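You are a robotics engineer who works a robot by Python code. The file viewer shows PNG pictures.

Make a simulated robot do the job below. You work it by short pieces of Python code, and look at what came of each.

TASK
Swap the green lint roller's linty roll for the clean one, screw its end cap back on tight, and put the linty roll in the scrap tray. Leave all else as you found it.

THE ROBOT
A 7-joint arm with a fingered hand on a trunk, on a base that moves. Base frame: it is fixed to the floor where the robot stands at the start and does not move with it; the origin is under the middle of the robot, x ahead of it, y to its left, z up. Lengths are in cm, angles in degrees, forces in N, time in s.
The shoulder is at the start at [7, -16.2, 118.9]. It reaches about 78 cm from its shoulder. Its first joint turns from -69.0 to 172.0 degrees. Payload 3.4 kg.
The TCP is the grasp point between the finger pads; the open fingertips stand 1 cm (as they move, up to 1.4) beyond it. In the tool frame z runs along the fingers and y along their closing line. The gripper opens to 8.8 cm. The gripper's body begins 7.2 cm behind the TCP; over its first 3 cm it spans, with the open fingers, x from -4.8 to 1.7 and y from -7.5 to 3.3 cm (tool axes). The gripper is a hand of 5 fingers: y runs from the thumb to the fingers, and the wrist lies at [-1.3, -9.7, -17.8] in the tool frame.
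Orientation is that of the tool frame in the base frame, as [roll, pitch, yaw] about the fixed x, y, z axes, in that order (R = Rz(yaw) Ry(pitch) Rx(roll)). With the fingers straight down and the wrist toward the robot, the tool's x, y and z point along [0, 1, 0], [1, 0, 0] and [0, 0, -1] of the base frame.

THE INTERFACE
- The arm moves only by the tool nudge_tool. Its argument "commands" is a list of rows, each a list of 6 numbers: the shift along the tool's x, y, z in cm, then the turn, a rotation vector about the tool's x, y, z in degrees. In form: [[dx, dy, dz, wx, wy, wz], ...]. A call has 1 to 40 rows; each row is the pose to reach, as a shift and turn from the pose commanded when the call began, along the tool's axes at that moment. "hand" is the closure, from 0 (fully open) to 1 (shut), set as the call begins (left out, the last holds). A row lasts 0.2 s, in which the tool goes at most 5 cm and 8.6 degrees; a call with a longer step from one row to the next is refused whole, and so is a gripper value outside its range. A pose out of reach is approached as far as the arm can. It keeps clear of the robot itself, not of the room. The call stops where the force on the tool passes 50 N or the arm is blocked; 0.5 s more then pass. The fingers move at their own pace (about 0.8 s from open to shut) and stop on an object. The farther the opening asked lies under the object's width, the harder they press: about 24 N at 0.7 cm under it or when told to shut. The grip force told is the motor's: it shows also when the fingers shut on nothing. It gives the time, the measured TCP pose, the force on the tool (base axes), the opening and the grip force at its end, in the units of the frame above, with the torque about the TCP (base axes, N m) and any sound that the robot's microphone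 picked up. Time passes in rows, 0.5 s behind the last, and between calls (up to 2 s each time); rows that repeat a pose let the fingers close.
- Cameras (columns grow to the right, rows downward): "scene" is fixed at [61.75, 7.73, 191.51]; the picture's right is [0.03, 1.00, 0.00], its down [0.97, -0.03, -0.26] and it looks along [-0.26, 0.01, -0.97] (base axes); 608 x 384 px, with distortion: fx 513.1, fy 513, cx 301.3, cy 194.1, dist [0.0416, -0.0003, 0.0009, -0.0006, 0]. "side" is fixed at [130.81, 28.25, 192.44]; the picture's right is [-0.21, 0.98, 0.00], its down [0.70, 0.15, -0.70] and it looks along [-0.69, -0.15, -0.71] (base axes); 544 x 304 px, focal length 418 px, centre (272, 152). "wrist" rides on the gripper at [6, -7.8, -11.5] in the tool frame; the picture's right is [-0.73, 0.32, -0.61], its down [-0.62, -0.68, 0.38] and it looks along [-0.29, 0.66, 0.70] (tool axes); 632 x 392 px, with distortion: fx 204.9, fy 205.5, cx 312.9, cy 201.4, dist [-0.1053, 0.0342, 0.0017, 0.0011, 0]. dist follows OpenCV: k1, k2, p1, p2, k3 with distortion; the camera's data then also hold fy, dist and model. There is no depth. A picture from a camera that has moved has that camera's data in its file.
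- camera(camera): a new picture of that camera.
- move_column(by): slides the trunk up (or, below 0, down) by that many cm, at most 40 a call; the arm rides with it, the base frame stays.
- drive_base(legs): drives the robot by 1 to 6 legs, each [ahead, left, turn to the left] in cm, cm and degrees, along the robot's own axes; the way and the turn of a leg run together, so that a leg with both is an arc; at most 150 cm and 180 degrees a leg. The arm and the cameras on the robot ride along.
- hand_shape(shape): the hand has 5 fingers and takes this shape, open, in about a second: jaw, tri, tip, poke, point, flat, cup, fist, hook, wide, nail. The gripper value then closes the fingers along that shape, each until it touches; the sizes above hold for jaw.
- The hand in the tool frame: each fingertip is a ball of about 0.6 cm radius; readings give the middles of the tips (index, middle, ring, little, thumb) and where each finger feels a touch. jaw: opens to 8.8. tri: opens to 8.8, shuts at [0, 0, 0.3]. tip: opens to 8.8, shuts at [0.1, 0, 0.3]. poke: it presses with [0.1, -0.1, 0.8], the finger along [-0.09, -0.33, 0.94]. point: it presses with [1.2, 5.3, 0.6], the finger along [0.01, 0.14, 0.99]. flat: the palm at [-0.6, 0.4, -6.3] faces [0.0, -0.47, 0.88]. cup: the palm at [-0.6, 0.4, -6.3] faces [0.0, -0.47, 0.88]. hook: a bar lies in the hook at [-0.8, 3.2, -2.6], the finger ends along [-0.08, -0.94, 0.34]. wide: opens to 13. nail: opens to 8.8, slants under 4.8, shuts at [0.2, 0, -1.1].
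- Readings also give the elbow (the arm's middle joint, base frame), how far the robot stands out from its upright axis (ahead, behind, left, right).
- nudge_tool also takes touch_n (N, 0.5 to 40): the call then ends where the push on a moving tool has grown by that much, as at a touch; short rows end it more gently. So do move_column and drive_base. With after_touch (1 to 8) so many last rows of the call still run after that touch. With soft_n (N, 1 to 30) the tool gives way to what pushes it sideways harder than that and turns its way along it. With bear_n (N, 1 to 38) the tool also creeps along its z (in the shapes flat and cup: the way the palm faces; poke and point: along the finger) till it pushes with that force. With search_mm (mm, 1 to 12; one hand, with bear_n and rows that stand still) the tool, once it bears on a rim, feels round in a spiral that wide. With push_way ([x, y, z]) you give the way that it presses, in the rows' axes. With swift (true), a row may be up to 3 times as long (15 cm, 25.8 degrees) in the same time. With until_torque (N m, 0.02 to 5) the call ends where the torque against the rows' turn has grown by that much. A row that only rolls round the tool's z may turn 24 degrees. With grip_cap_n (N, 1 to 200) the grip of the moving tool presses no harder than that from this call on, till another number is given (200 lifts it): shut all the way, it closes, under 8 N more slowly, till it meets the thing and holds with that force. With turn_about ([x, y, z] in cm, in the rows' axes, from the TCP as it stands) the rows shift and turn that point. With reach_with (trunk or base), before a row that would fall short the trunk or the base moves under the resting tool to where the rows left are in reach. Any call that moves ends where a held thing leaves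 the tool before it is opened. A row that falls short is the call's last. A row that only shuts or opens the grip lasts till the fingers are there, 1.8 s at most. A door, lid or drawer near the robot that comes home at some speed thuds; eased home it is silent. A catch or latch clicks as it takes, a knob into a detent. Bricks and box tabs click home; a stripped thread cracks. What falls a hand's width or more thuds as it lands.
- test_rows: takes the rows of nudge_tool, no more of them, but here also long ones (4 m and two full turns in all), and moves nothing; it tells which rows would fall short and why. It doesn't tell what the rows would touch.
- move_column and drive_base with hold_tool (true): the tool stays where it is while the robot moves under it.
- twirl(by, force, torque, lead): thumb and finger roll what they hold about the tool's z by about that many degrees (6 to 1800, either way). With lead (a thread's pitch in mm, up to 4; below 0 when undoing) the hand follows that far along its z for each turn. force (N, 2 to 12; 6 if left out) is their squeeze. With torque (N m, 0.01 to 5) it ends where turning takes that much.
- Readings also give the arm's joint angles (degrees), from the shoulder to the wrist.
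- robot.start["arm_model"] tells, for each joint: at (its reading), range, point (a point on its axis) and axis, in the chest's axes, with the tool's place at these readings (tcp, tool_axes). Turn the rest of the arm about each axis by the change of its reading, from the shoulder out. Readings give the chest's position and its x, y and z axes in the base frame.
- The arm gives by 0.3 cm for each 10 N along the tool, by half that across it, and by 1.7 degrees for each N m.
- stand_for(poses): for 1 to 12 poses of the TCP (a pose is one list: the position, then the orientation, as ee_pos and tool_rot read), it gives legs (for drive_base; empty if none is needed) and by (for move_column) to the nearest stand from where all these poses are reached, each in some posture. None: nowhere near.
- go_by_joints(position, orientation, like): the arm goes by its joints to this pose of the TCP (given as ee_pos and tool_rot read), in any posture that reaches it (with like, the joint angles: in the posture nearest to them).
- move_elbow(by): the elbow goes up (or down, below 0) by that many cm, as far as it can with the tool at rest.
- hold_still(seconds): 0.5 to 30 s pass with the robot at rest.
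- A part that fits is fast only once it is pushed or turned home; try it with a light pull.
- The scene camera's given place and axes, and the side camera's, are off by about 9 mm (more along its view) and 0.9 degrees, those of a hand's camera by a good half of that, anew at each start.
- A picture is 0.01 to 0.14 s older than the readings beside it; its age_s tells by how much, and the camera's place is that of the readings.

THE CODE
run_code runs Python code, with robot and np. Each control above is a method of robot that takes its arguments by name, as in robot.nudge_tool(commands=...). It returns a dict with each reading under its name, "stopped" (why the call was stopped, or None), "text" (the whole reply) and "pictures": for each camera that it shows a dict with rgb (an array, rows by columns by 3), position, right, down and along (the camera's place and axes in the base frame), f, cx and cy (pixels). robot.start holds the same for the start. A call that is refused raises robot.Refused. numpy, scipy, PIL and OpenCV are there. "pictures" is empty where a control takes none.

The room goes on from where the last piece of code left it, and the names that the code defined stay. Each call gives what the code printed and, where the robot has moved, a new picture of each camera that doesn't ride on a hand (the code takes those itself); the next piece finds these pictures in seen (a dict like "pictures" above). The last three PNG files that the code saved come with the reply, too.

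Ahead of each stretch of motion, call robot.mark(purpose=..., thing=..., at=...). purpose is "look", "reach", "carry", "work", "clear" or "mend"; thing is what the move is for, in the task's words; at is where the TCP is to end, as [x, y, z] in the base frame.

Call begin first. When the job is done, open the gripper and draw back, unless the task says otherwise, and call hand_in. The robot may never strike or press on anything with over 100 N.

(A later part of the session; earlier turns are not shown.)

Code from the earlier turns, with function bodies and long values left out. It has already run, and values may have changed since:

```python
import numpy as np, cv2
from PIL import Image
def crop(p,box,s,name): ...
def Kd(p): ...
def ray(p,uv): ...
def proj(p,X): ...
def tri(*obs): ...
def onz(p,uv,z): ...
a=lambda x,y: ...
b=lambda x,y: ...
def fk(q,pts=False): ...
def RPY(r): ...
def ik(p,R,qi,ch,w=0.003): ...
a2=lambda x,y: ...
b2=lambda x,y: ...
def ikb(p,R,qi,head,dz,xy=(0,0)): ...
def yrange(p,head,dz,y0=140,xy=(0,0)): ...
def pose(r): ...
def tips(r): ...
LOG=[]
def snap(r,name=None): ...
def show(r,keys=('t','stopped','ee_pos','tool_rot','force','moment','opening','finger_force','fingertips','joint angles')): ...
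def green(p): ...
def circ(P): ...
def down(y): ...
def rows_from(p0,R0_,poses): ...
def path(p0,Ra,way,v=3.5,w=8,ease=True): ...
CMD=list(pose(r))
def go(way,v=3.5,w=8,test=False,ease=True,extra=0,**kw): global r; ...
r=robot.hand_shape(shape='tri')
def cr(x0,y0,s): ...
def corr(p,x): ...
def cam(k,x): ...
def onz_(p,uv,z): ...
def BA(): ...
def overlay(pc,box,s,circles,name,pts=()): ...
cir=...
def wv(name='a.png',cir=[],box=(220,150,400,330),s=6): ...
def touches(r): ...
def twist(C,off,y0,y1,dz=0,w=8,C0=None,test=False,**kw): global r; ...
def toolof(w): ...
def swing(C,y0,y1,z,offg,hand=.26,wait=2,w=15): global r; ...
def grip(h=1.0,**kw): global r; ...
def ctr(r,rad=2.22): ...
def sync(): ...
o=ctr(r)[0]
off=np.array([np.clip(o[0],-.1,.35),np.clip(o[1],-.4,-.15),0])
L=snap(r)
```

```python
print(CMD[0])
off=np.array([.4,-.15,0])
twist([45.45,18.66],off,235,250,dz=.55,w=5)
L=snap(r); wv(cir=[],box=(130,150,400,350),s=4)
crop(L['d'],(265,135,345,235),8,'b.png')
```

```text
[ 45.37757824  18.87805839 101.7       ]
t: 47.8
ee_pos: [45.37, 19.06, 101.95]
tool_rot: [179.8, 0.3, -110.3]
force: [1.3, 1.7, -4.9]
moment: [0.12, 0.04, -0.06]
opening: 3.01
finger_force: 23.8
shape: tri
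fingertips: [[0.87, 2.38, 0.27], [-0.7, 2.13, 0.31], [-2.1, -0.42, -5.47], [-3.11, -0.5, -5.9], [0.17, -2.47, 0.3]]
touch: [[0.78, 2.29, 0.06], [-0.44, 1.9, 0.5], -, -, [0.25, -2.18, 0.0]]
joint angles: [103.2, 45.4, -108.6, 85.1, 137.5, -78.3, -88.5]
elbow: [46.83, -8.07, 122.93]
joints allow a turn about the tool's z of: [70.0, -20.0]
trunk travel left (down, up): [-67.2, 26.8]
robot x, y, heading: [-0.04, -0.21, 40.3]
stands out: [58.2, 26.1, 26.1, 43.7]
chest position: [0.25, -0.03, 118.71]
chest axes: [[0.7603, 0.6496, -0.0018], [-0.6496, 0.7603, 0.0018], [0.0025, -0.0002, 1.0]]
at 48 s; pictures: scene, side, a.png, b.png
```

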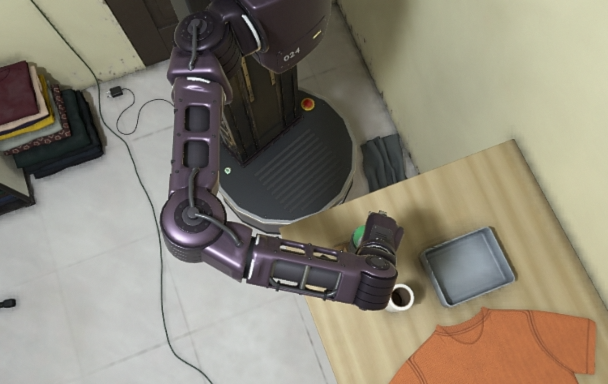

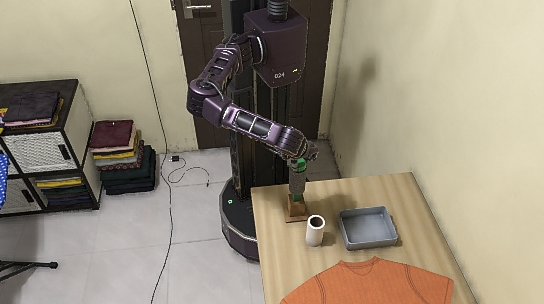

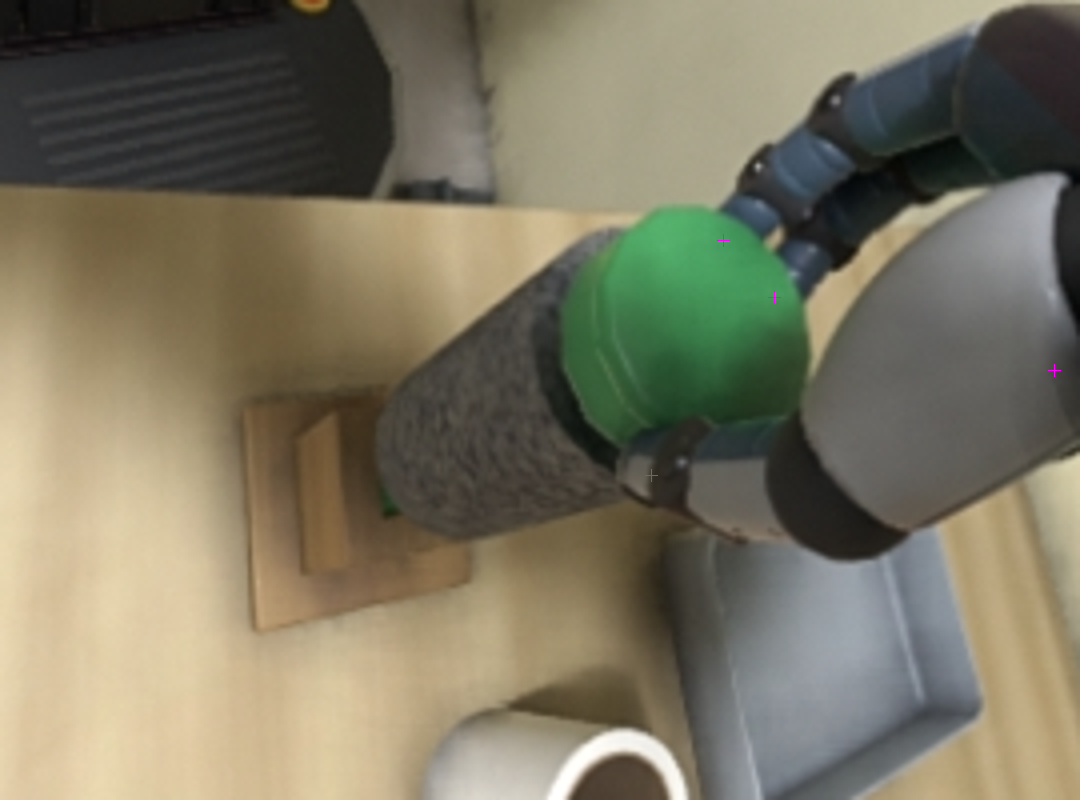

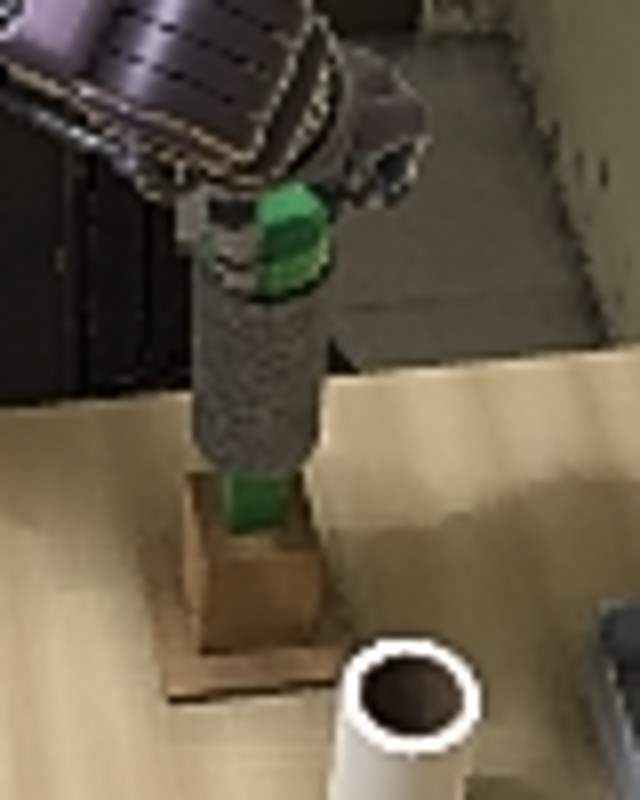

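```python
go([(CMD[0]+[0,0,-.55],CMD[1])],v=.6,ease=False)
swing([45.42,18.66],250,55,101.6,np.array([0.05,-.2,0]))
L=snap(r); wv(cir=cir[:3],name='c.png')
grip(); print(ctr(r))
o=ctr(r)[0]; off=np.array([np.clip(o[0],.1,.4),np.clip(o[1],-.35,-.1),0])
twist([45.42,18.68],off,55,245,dz=.3)
print(ctr(r))
L=snap(r); wv(cir=[],box=(130,150,400,350),s=4)
crop(L['d'],(265,135,345,235),8,'b.png')
```

```text
t: 48.4
ee_pos: [45.42, 19.12, 101.71]
tool_rot: [179.8, 0.3, -110.3]
force: [1.4, 2.0, 0.6]
moment: [0.12, 0.03, -0.02]
opening: 3.01
finger_force: 23.7
shape: tri
fingertips: [[0.87, 2.38, 0.27], [-0.7, 2.13, 0.31], [-2.1, -0.42, -5.47], [-3.11, -0.5, -5.9], [0.1, -2.49, 0.14]]
touch: [[0.79, 2.23, 0.16], [-0.35, 1.93, 0.52], -, -, [0.17, -2.26, -0.08]]
joint angles: [102.7, 45.2, -108.5, 84.8, 137.3, -78.1, -88.6]
elbow: [46.68, -7.54, 122.99]
joints allow a turn about the tool's z of: [70.0, -20.0]
trunk travel left (down, up): [-67.2, 26.8]
robot x, y, heading: [-0.04, -0.21, 40.3]
stands out: [58.2, 26.1, 26.1, 43.6]
chest position: [0.16, 0.01, 118.66]
chest axes: [[0.7602, 0.6497, -0.0013], [-0.6496, 0.7602, 0.0017], [0.002, -0.0004, 1.0]]
t: 53.7
ee_pos: [45.6, 18.31, 101.59]
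tool_rot: [-179.8, 0.0, 54.9]
force: [0.0, -0.1, 0.9]
moment: [0.01, -0.02, 0.0]
opening: 6.51
finger_force: 0.1
shape: tri
fingertips: [[0.68, 3.79, 0.37], [-0.66, 3.89, 0.37], [-2.07, -0.58, -4.68], [-3.0, -0.64, -5.2], [0.1, -3.91, 0.17]]
joint angles: [131.4, 14.4, -145.0, 111.2, 100.4, -74.3, 150.1]
elbow: [38.18, 3.33, 136.96]
joints allow a turn about the tool's z of: [20.0, -110.0]
trunk travel left (down, up): [-67.3, 26.7]
robot x, y, heading: [-0.04, -0.21, 40.3]
stands out: [51.8, 26.1, 26.1, 29.0]
chest position: [0.24, -0.01, 118.66]
chest axes: [[0.7602, 0.6496, -0.0009], [-0.6496, 0.7602, 0.0011], [0.0014, -0.0003, 1.0]]
t: 55.2
ee_pos: [45.61, 18.34, 101.55]
tool_rot: [-179.8, 0.0, 54.9]
force: [0.0, 0.4, 0.3]
mean force: [-0.15, 0.07, 0.0]
moment: [-0.01, -0.04, 0.01]
opening: 3.58
finger_force: 17.3
shape: tri
fingertips: [[0.88, 2.49, 0.35], [-0.79, 2.14, 0.35], [-2.09, -0.7, -4.88], [-3.0, -0.59, -5.39], [0.02, -2.51, 0.29]]
touch: [[0.6, 2.21, 0.16], [-0.64, 1.93, 0.15], -, -, [0.1, -2.14, -0.03]]
joint angles: [131.4, 14.4, -145.0, 111.3, 100.3, -74.3, 150.0]
elbow: [38.28, 3.42, 137.1]
joints allow a turn about the tool's z of: [20.0, -110.0]
trunk travel left (down, up): [-67.3, 26.7]
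robot x, y, heading: [-0.04, -0.21, 40.3]
stands out: [51.8, 26.1, 26.1, 29.1]
chest position: [0.27, -0.0, 118.65]
chest axes: [[0.7603, 0.6496, -0.0011], [-0.6496, 0.7603, 0.0012], [0.0016, -0.0002, 1.0]]
(array([0.5 , 0.02]), array([-0.03,  0.01, -0.02]))
t: 60.6
ee_pos: [45.36, 19.05, 101.78]
tool_rot: [179.7, 0.1, -115.5]
force: [0.9, 0.5, -1.5]
moment: [0.06, 0.06, 0.01]
opening: 3.05
finger_force: 24.7
shape: tri
fingertips: [[0.83, 2.35, 0.39], [-0.85, 2.19, 0.35], [-2.1, -0.37, -5.57], [-3.09, -0.38, -6.01], [0.02, -2.51, 0.29]]
touch: [[0.67, 2.11, 0.29], [-0.59, 1.78, 0.25], -, -, [-0.08, -2.2, 0.02]]
joint angles: [100.6, 47.5, -104.8, 87.1, 134.6, -76.1, -82.4]
elbow: [46.51, -8.75, 122.17]
joints allow a turn about the tool's z of: [210.0, -20.0]
trunk travel left (down, up): [-67.3, 26.7]
robot x, y, heading: [-0.04, -0.21, 40.3]
stands out: [57.4, 26.1, 26.1, 44.3]
chest position: [0.24, -0.19, 118.73]
chest axes: [[0.7603, 0.6496, -0.0013], [-0.6496, 0.7603, 0.0017], [0.0021, -0.0004, 1.0]]
(array([ 0.6, -0.1]), array([-0.01,  0.  , -0.01]))
at 61 s; pictures: scene, side, c.png, a.png, b.png
```

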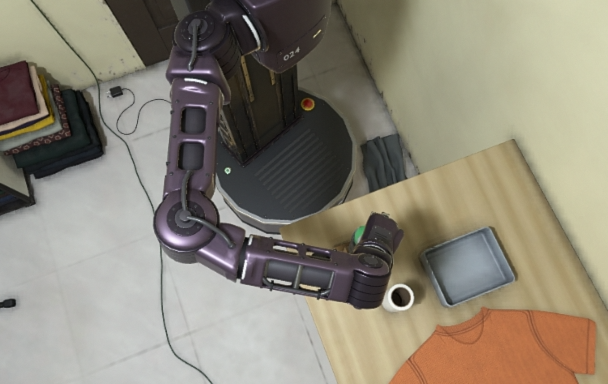

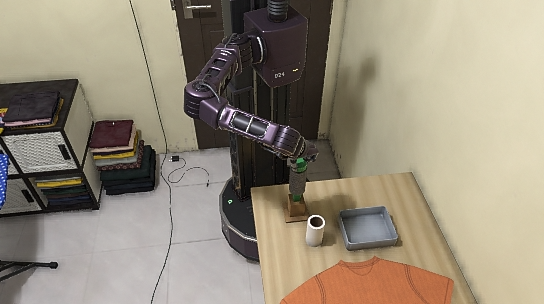

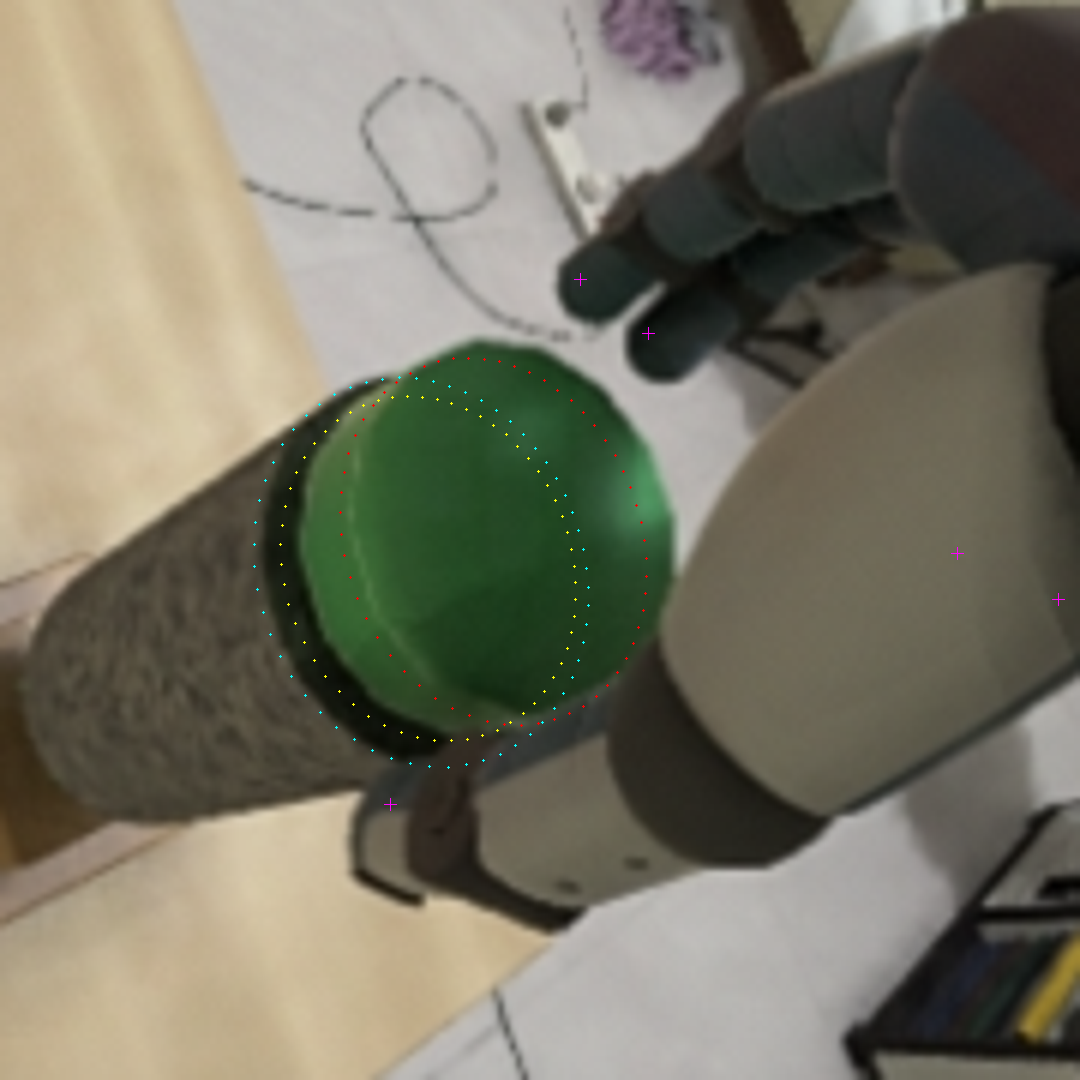

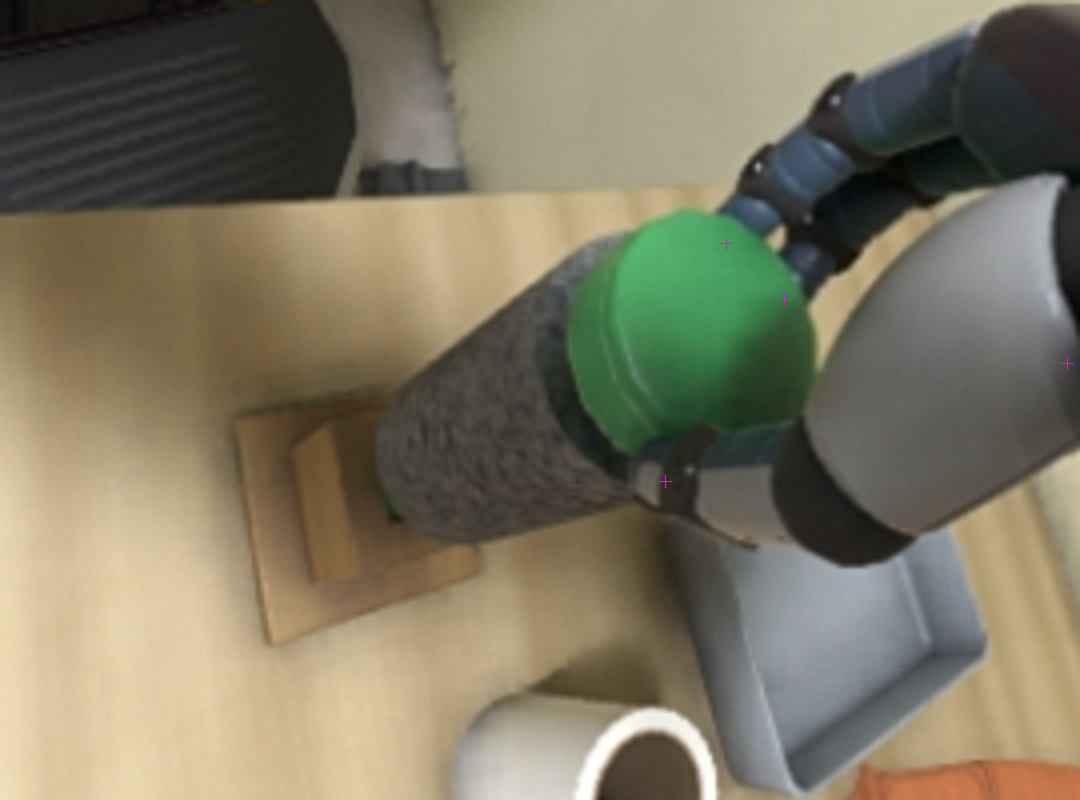

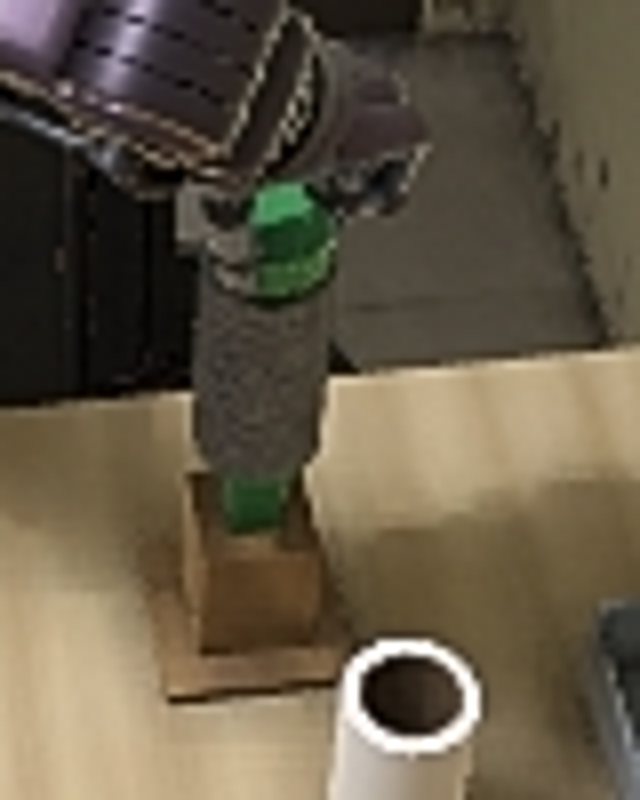

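```python
def avg(name,n=6):
    ps=[robot.camera(camera=name)['pictures'][name] for _ in range(n)]
    q=dict(ps[0]); q['rgb']=np.mean([p['rgb'] for p in ps],0).round().astype(np.uint8); return q
ims=[]
for i,l in enumerate(LOG):
    im=l['d']['rgb'].astype(float)[188:200,295:300].mean(1); g=im[:,1]-(im[:,0]+im[:,2])/2
    print(i,l['r']['ee_pos'][2],l['r']['tool_rot'][2],(im[:,0]).round(0))
for i in (7,9,12,13,15):
    ims.append(np.array(Image.fromarray(LOG[i]['w']['rgb']).crop((255,200,305,275)).resize((300,450),Image.BICUBIC)))
ims2=[np.array(Image.fromarray(LOG[i]['w']['rgb']).crop((255,200,305,275)).resize((300,450),Image.BICUBIC)) for i in(3,4,8,11,14)]
Image.fromarray(np.vstack([np.hstack(ims),np.hstack(ims2)])).save('a.png')
```

```text
0 113.73 90.0 [94. 72. 86. 79. 79. 76. 76. 76. 64. 29. 32. 32.]
1 113.81 130.5 [89. 69. 83. 76. 75. 75. 74. 73. 63. 30. 33. 32.]
2 108.0 50.1 [94. 72. 86. 79. 79. 77. 77. 76. 65. 29. 32. 32.]
3 101.89 50.1 [94. 72. 86. 78. 79. 78. 77. 76. 65. 30. 32. 32.]
4 101.13 50.1 [92. 83. 87. 83. 85. 82. 80. 80. 50. 33. 33. 33.]
5 101.28 69.4 [94. 74. 87. 79. 84. 80. 78. 76. 57. 32. 33. 34.]
6 101.21 120.0 [83. 83. 88. 79. 81. 81. 78. 82. 47. 40. 37. 33.]
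7 101.17 -125.0 [64. 69. 72. 66. 68. 69. 66. 67. 37. 32. 30. 29.]
8 101.26 55.1 [94. 72. 87. 80. 78. 77. 78. 76. 68. 29. 32. 31.]
9 101.39 -125.0 [66. 69. 71. 67. 69. 68. 66. 65. 41. 36. 32. 30.]
10 102.49 -125.2 [68. 67. 67. 68. 63. 56. 42. 39. 40. 39. 35. 31.]
11 100.54 55.3 [85. 69. 84. 76. 80. 78. 76. 77. 58. 32. 35. 33.]
12 101.67 -125.0 [64. 72. 66. 67. 67. 66. 65. 54. 31. 34. 31. 30.]
13 101.95 -110.3 [72. 72. 67. 67. 68. 65. 65. 41. 39. 36. 32. 31.]
14 101.59 54.9 [90. 72. 85. 77. 78. 77. 74. 73. 65. 27. 32. 32.]
15 101.78 -115.5 [63. 72. 65. 68. 67. 65. 63. 52. 34. 36. 33. 31.]
at 61 s; pictures: a.png
```

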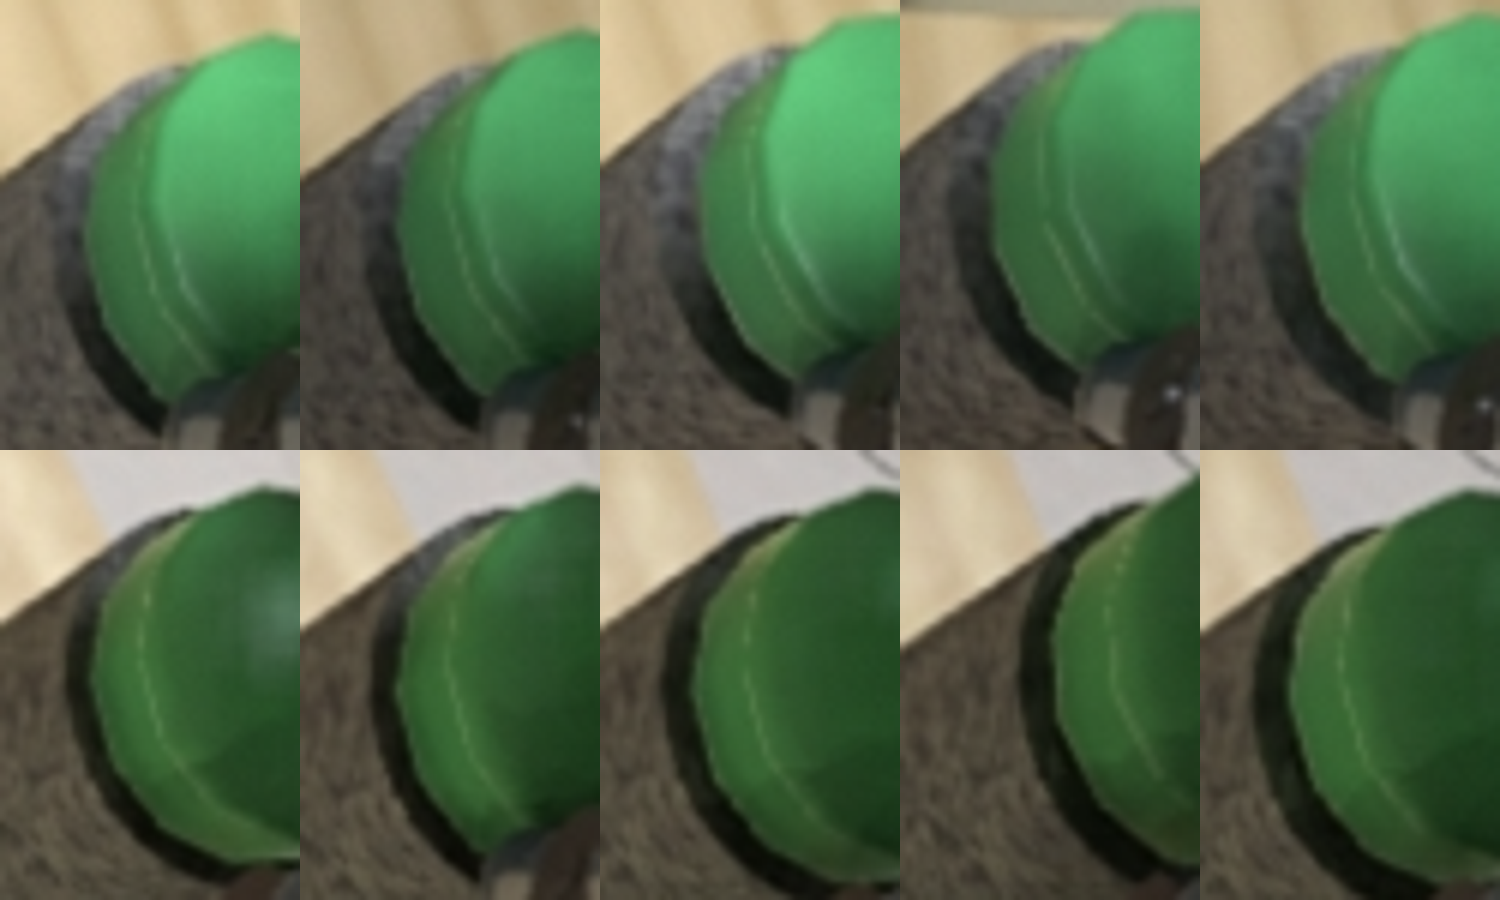

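```python
go([(CMD[0]+[0.05,0.05,.5],CMD[1])],v=.3,ease=False,extra=2)
L=snap(r); wv(cir=[],box=(130,150,400,350),s=4)
crop(L['d'],(265,135,345,235),8,'b.png')
print(L['d']['rgb'].astype(float)[188:200,295:300].mean(1)[:,0])
```

```text
t: 61.4
ee_pos: [45.46, 19.04, 102.31]
tool_rot: [179.7, 0.1, -115.6]
force: [-0.3, 0.5, -1.0]
mean force: [-0.42, -0.11, -1.56]
moment: [0.04, 0.11, 0.02]
opening: 3.05
finger_force: 23.6
shape: tri
fingertips: [[0.83, 2.35, 0.39], [-0.85, 2.19, 0.35], [-2.1, -0.37, -5.57], [-3.09, -0.38, -6.01], [0.02, -2.51, 0.29]]
touch: [[0.65, 2.13, 0.13], [-0.6, 1.81, 0.17], -, -, [-0.01, -2.3, 0.02]]
joint angles: [101.0, 47.4, -104.5, 86.7, 134.8, -76.8, -82.2]
elbow: [46.65, -8.79, 122.3]
joints allow a turn about the tool's z of: [210.0, -20.0]
trunk travel left (down, up): [-67.3, 26.7]
robot x, y, heading: [-0.04, -0.21, 40.3]
stands out: [57.5, 26.1, 26.1, 44.3]
chest position: [0.22, -0.21, 118.73]
chest axes: [[0.7602, 0.6497, -0.0011], [-0.6496, 0.7602, 0.0017], [0.002, -0.0006, 1.0]]
[71.6 66.6 67.8 66.6 66.4 64.2 53.4 38.6 40.8 40.2 36.2 34.8]
at 61 s; pictures: scene, side, a.png, b.png
```

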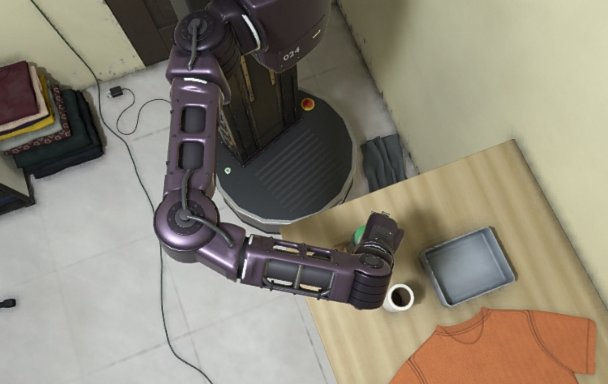

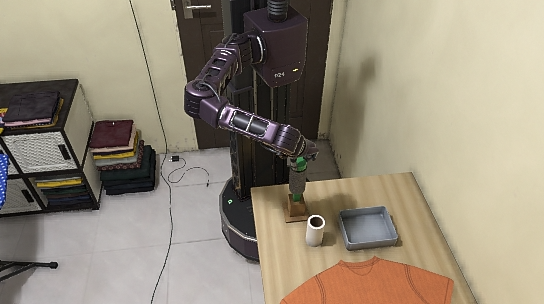

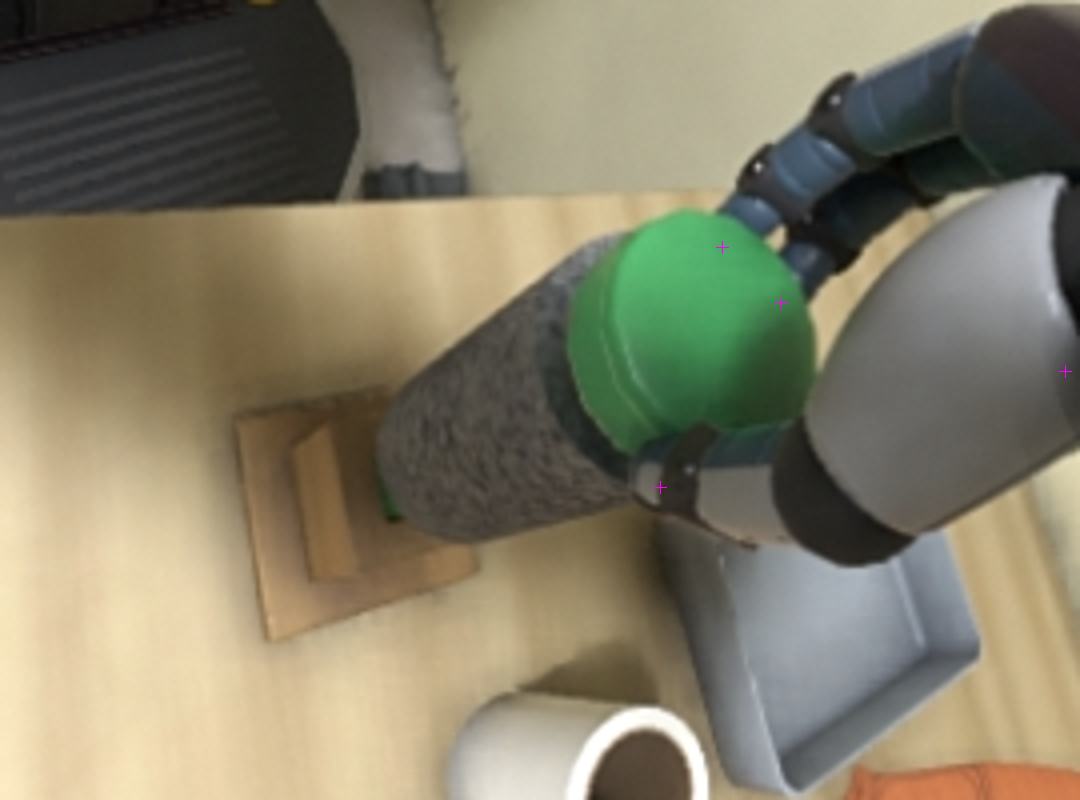

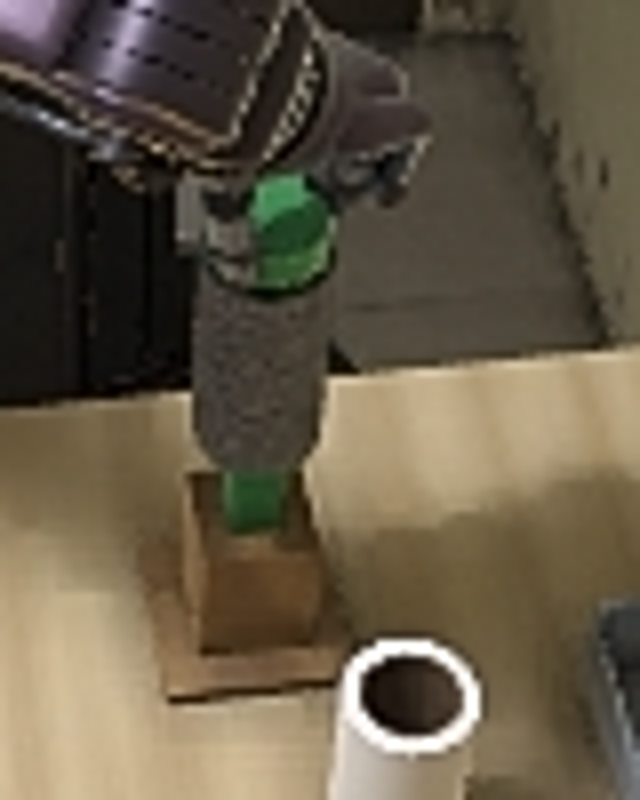

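```python
go([(CMD[0]+[0,0,-.7],CMD[1])],v=.4,ease=False)
swing([45.42,18.66],245,55,101.7,np.array([0.0,-.2,0]))
L=snap(r); wv(cir=cir[:3],name='c.png')
grip(); print(ctr(r))
o=ctr(r)[0]; off=np.array([np.clip(o[0],.1,.4),np.clip(o[1],-.35,-.1),0])
twist([45.42,18.68],off,55,245,dz=.45)
print(ctr(r))
L=snap(r); wv(cir=[],box=(130,150,400,350),s=4)
crop(L['d'],(265,135,345,235),8,'b.png')
print(L['d']['rgb'].astype(float)[188:200,295:300].mean(1)[:,0])
```

```text
t: 62.1
ee_pos: [45.47, 18.99, 101.43]
tool_rot: [179.9, 0.0, -115.2]
force: [-0.2, -0.4, -1.9]
moment: [0.06, 0.12, -0.01]
opening: 3.05
finger_force: 23.8
shape: tri
fingertips: [[0.83, 2.35, 0.39], [-0.85, 2.19, 0.35], [-2.1, -0.37, -5.57], [-3.09, -0.38, -6.01], [0.02, -2.51, 0.29]]
touch: [[0.75, 2.19, 0.33], [-0.6, 1.77, 0.37], -, -, [-0.05, -2.23, 0.05]]
joint angles: [100.1, 47.3, -104.4, 86.8, 134.2, -76.3, -82.9]
elbow: [46.78, -8.87, 122.05]
joints allow a turn about the tool's z of: [210.0, -20.0]
trunk travel left (down, up): [-67.3, 26.7]
robot x, y, heading: [-0.04, -0.21, 40.3]
stands out: [57.5, 26.1, 26.1, 44.3]
chest position: [0.22, -0.21, 118.74]
chest axes: [[0.7602, 0.6496, -0.0011], [-0.6496, 0.7602, 0.0017], [0.002, -0.0006, 1.0]]
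t: 67.6
ee_pos: [45.71, 18.43, 101.78]
tool_rot: [180.0, 0.2, 54.5]
force: [0.2, -0.5, 0.6]
moment: [0.01, -0.01, -0.01]
opening: 6.58
finger_force: 0.0
shape: tri
fingertips: [[0.74, 3.91, 0.33], [-0.73, 3.91, 0.29], [-2.04, -0.54, -4.66], [-2.94, -0.7, -5.23], [-0.07, -3.93, 0.21]]
joint angles: [131.5, 13.8, -145.3, 110.5, 101.2, -74.3, 149.4]
elbow: [38.25, 3.67, 137.18]
joints allow a turn about the tool's z of: [20.0, -110.0]
trunk travel left (down, up): [-67.3, 26.7]
robot x, y, heading: [-0.04, -0.21, 40.3]
stands out: [52.0, 26.1, 26.1, 28.7]
chest position: [0.18, -0.04, 118.75]
chest axes: [[0.7602, 0.6496, -0.0008], [-0.6496, 0.7602, 0.0012], [0.0014, -0.0004, 1.0]]
t: 69.8
ee_pos: [45.48, 18.55, 101.69]
tool_rot: [-179.8, 0.3, 54.5]
force: [-0.1, 0.8, 0.8]
mean force: [-0.23, 0.22, 0.05]
moment: [0.1, 0.09, 0.0]
opening: 3.18
finger_force: 23.7
shape: tri
fingertips: [[0.83, 2.35, 0.32], [-0.9, 2.35, 0.29], [-2.1, -0.58, -5.24], [-3.05, -0.71, -5.77], [0.14, -2.54, 0.31]]
touch: [[0.58, 2.21, 0.26], [-0.75, 2.06, 0.21], -, -, [0.0, -2.27, 0.11]]
joint angles: [131.4, 14.0, -145.2, 110.5, 101.2, -74.2, 149.3]
elbow: [38.25, 3.67, 137.18]
joints allow a turn about the tool's z of: [20.0, -110.0]
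trunk travel left (down, up): [-67.3, 26.7]
robot x, y, heading: [-0.04, -0.21, 40.3]
stands out: [52.1, 26.1, 26.1, 28.8]
chest position: [0.18, -0.01, 118.74]
chest axes: [[0.7602, 0.6496, -0.0011], [-0.6496, 0.7602, 0.001], [0.0015, -0.0001, 1.0]]
(array([ 0.11, -0.  ]), array([0.04, 0.01, 0.05]))
t: 75.1
ee_pos: [45.31, 18.63, 102.18]
tool_rot: [179.6, -0.1, -115.4]
force: [0.9, 0.0, -1.6]
moment: [-0.03, -0.03, -0.05]
opening: 3.11
finger_force: 23.9
shape: tri
fingertips: [[0.83, 2.35, 0.32], [-0.84, 2.25, 0.25], [-2.07, -0.36, -5.49], [-3.12, -0.53, -5.91], [-0.02, -2.55, 0.23]]
touch: [[0.69, 2.12, 0.24], [-0.74, 1.96, 0.24], -, -, [-0.14, -2.34, 0.21]]
joint angles: [100.8, 48.1, -104.4, 87.5, 134.6, -76.8, -82.3]
elbow: [46.6, -9.17, 122.16]
joints allow a turn about the tool's z of: [210.0, -20.0]
trunk travel left (down, up): [-67.3, 26.7]
robot x, y, heading: [-0.04, -0.21, 40.3]
stands out: [57.2, 26.1, 26.1, 44.6]
chest position: [0.27, -0.07, 118.81]
chest axes: [[0.7603, 0.6496, -0.0014], [-0.6496, 0.7603, 0.0018], [0.0022, -0.0005, 1.0]]
(array([ 0.15, -0.08]), array([0.05, 0.01, 0.06]))
[64.  73.4 66.2 69.4 68.8 65.2 64.2 46.  34.6 39.4 35.6 33.8]
at 75 s; pictures: scene, side, c.png, a.png, b.png
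```

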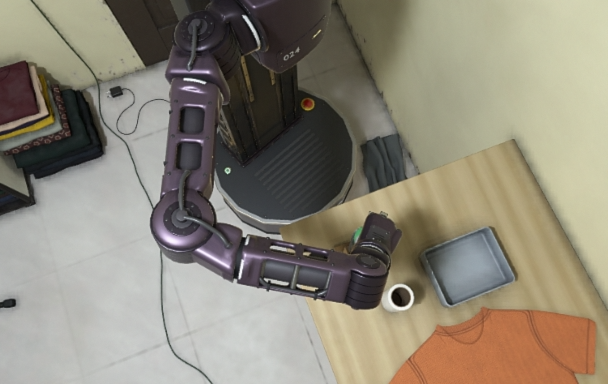

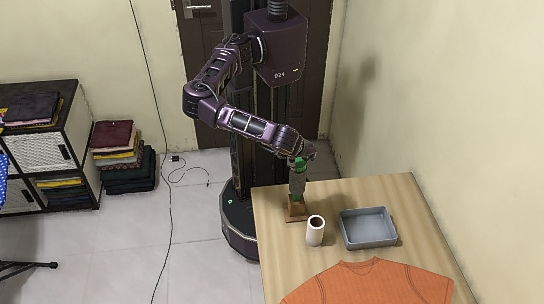

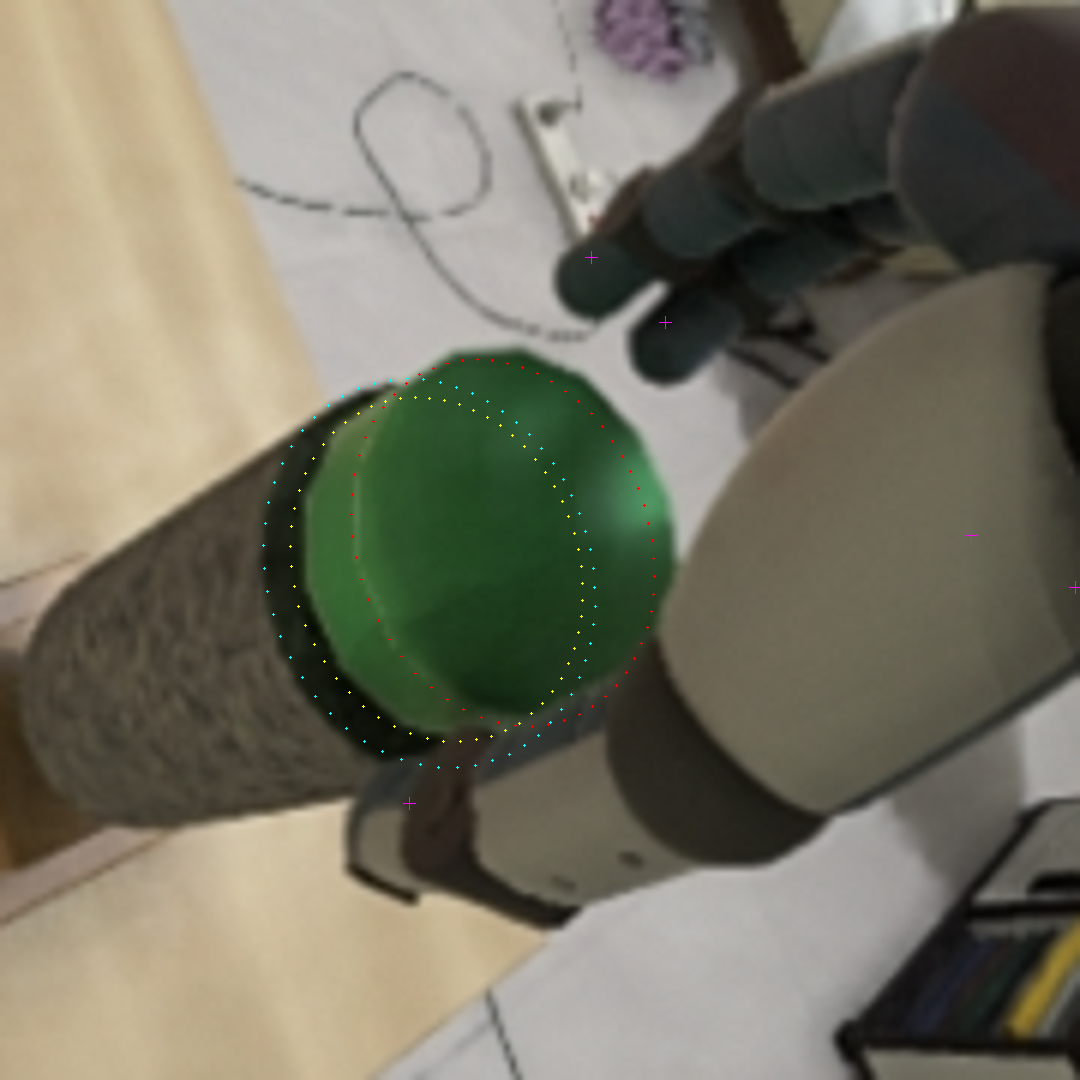

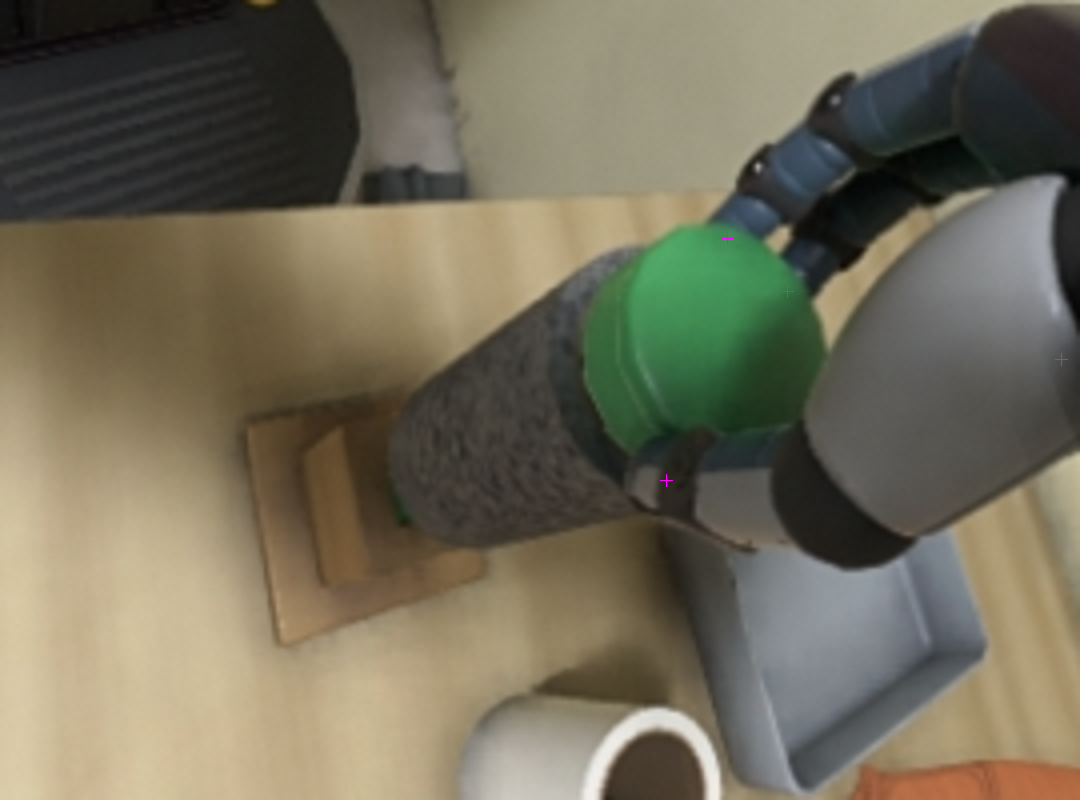

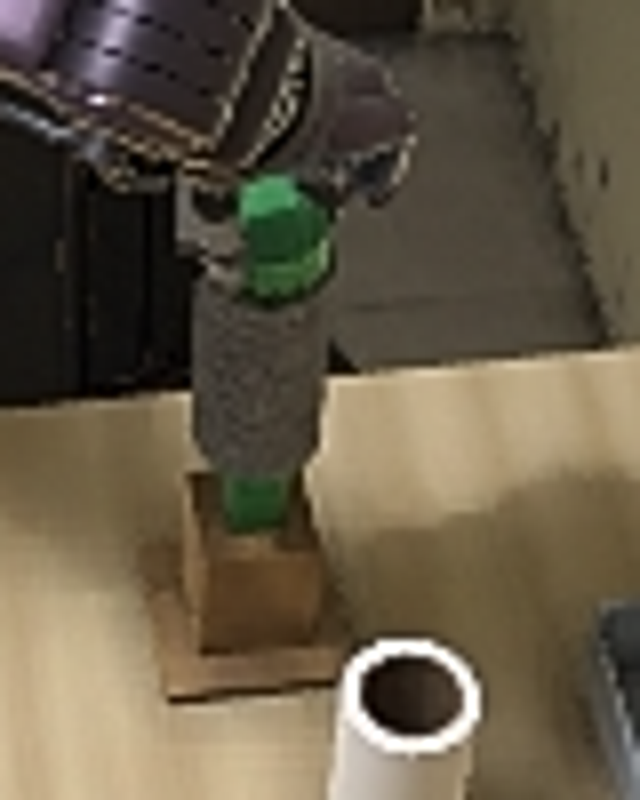

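```python
go([(CMD[0]+[0,0,-.35],CMD[1])],v=.4,ease=False)
swing([45.42,18.66],245,55,101.8,np.array([0.0,-.2,0]))
L=snap(r); wv(cir=cir[:3],name='c.png')
grip(); print(ctr(r))
o=ctr(r)[0]; off=np.array([np.clip(o[0],.1,.4),np.clip(o[1],-.35,-.1),0])
twist([45.42,18.68],off,55,245,dz=.5)
print(ctr(r))
L=snap(r); wv(cir=[],box=(130,150,400,350),s=4)
crop(L['d'],(265,135,345,235),8,'b.png')
print(L['d']['rgb'].astype(float)[188:200,295:300].mean(1)[:,0])
```

```text
t: 75.7
ee_pos: [45.36, 18.69, 101.71]
tool_rot: [-180.0, 0.0, -115.4]
force: [0.2, 0.1, -1.4]
moment: [0.01, 0.01, -0.05]
opening: 3.1
finger_force: 23.7
shape: tri
fingertips: [[0.83, 2.35, 0.32], [-0.84, 2.25, 0.25], [-2.07, -0.36, -5.49], [-3.12, -0.53, -5.91], [-0.02, -2.55, 0.23]]
touch: [[0.72, 2.11, 0.21], [-0.67, 2.01, 0.4], -, -, [-0.1, -2.22, 0.07]]
joint angles: [100.4, 48.1, -104.5, 87.7, 134.0, -76.4, -82.4]
elbow: [46.68, -9.48, 122.24]
joints allow a turn about the tool's z of: [210.0, -20.0]
trunk travel left (down, up): [-67.3, 26.7]
robot x, y, heading: [-0.04, -0.21, 40.3]
stands out: [57.2, 26.1, 26.1, 44.6]
chest position: [0.25, -0.09, 118.81]
chest axes: [[0.7602, 0.6497, -0.0012], [-0.6497, 0.7602, 0.0018], [0.0021, -0.0006, 1.0]]
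t: 80.8
ee_pos: [45.45, 18.22, 101.7]
tool_rot: [180.0, 0.1, 54.9]
force: [-0.2, -0.5, 0.0]
moment: [-0.04, -0.02, -0.03]
opening: 6.38
finger_force: 0.2
shape: tri
fingertips: [[0.73, 3.78, 0.28], [-0.7, 3.94, 0.34], [-2.09, -0.59, -4.73], [-3.13, -0.73, -5.19], [-0.04, -4.04, 0.21]]
joint angles: [131.6, 14.6, -144.6, 111.4, 100.3, -74.8, 150.0]
elbow: [38.24, 3.24, 136.97]
joints allow a turn about the tool's z of: [20.0, -110.0]
trunk travel left (down, up): [-67.3, 26.7]
robot x, y, heading: [-0.04, -0.21, 40.3]
stands out: [51.7, 26.1, 26.1, 29.2]
chest position: [0.14, -0.0, 118.61]
chest axes: [[0.7602, 0.6496, -0.0008], [-0.6496, 0.7602, 0.0012], [0.0014, -0.0003, 1.0]]
t: 82.4
ee_pos: [45.55, 18.34, 101.73]
tool_rot: [180.0, -0.1, 55.0]
force: [-0.2, 0.1, -1.0]
mean force: [-0.06, 0.1, -0.01]
moment: [-0.01, 0.0, -0.01]
opening: 3.78
finger_force: 23.8
shape: tri
fingertips: [[0.66, 2.53, 0.35], [-0.75, 2.3, 0.28], [-2.16, -0.58, -4.78], [-3.16, -0.7, -5.23], [-0.06, -2.78, 0.24]]
touch: [[0.74, 2.13, 0.21], [-0.72, 1.91, 0.23], -, -, [0.04, -2.2, 0.11]]
joint angles: [131.4, 14.6, -144.7, 111.4, 100.2, -74.7, 150.0]
elbow: [38.24, 3.24, 136.97]
joints allow a turn about the tool's z of: [20.0, -110.0]
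trunk travel left (down, up): [-67.3, 26.7]
robot x, y, heading: [-0.04, -0.21, 40.3]
stands out: [51.8, 26.1, 26.1, 29.2]
chest position: [0.15, 0.01, 118.6]
chest axes: [[0.7603, 0.6496, -0.0009], [-0.6496, 0.7603, 0.0011], [0.0014, -0.0003, 1.0]]
(array([ 0.36, -0.03]), array([-0.03, -0.  , -0.03]))
t: 87.9
ee_pos: [45.51, 19.0, 102.16]
tool_rot: [180.0, 0.1, -115.6]
force: [-0.7, 0.5, -0.1]
moment: [0.01, 0.01, 0.01]
opening: 3.0
finger_force: 24.0
shape: tri
fingertips: [[0.86, 2.45, 0.35], [-0.85, 2.04, 0.28], [-2.13, -0.42, -5.48], [-3.14, -0.47, -5.86], [0.02, -2.6, 0.26]]
touch: [[0.82, 2.16, 0.22], [-0.62, 1.87, 0.4], -, -, [0.09, -2.25, 0.02]]
joint angles: [101.5, 47.3, -105.5, 86.8, 135.0, -76.4, -82.8]
elbow: [46.83, -9.01, 122.71]
joints allow a turn about the tool's z of: [210.0, -20.0]
trunk travel left (down, up): [-67.3, 26.7]
robot x, y, heading: [-0.04, -0.21, 40.3]
stands out: [57.4, 26.1, 26.1, 44.3]
chest position: [0.23, -0.04, 118.82]
chest axes: [[0.7603, 0.6496, -0.0009], [-0.6496, 0.7603, 0.0017], [0.0018, -0.0007, 1.0]]
(array([ 0.49, -0.05]), array([ 0.02, -0.  ,  0.01]))
[75.6 59.8 71.4 65.6 66.2 66.4 66.  64.2 55.6 28.6 29.8 30.6]
at 88 s; pictures: scene, side, c.png, a.png, b.png
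```

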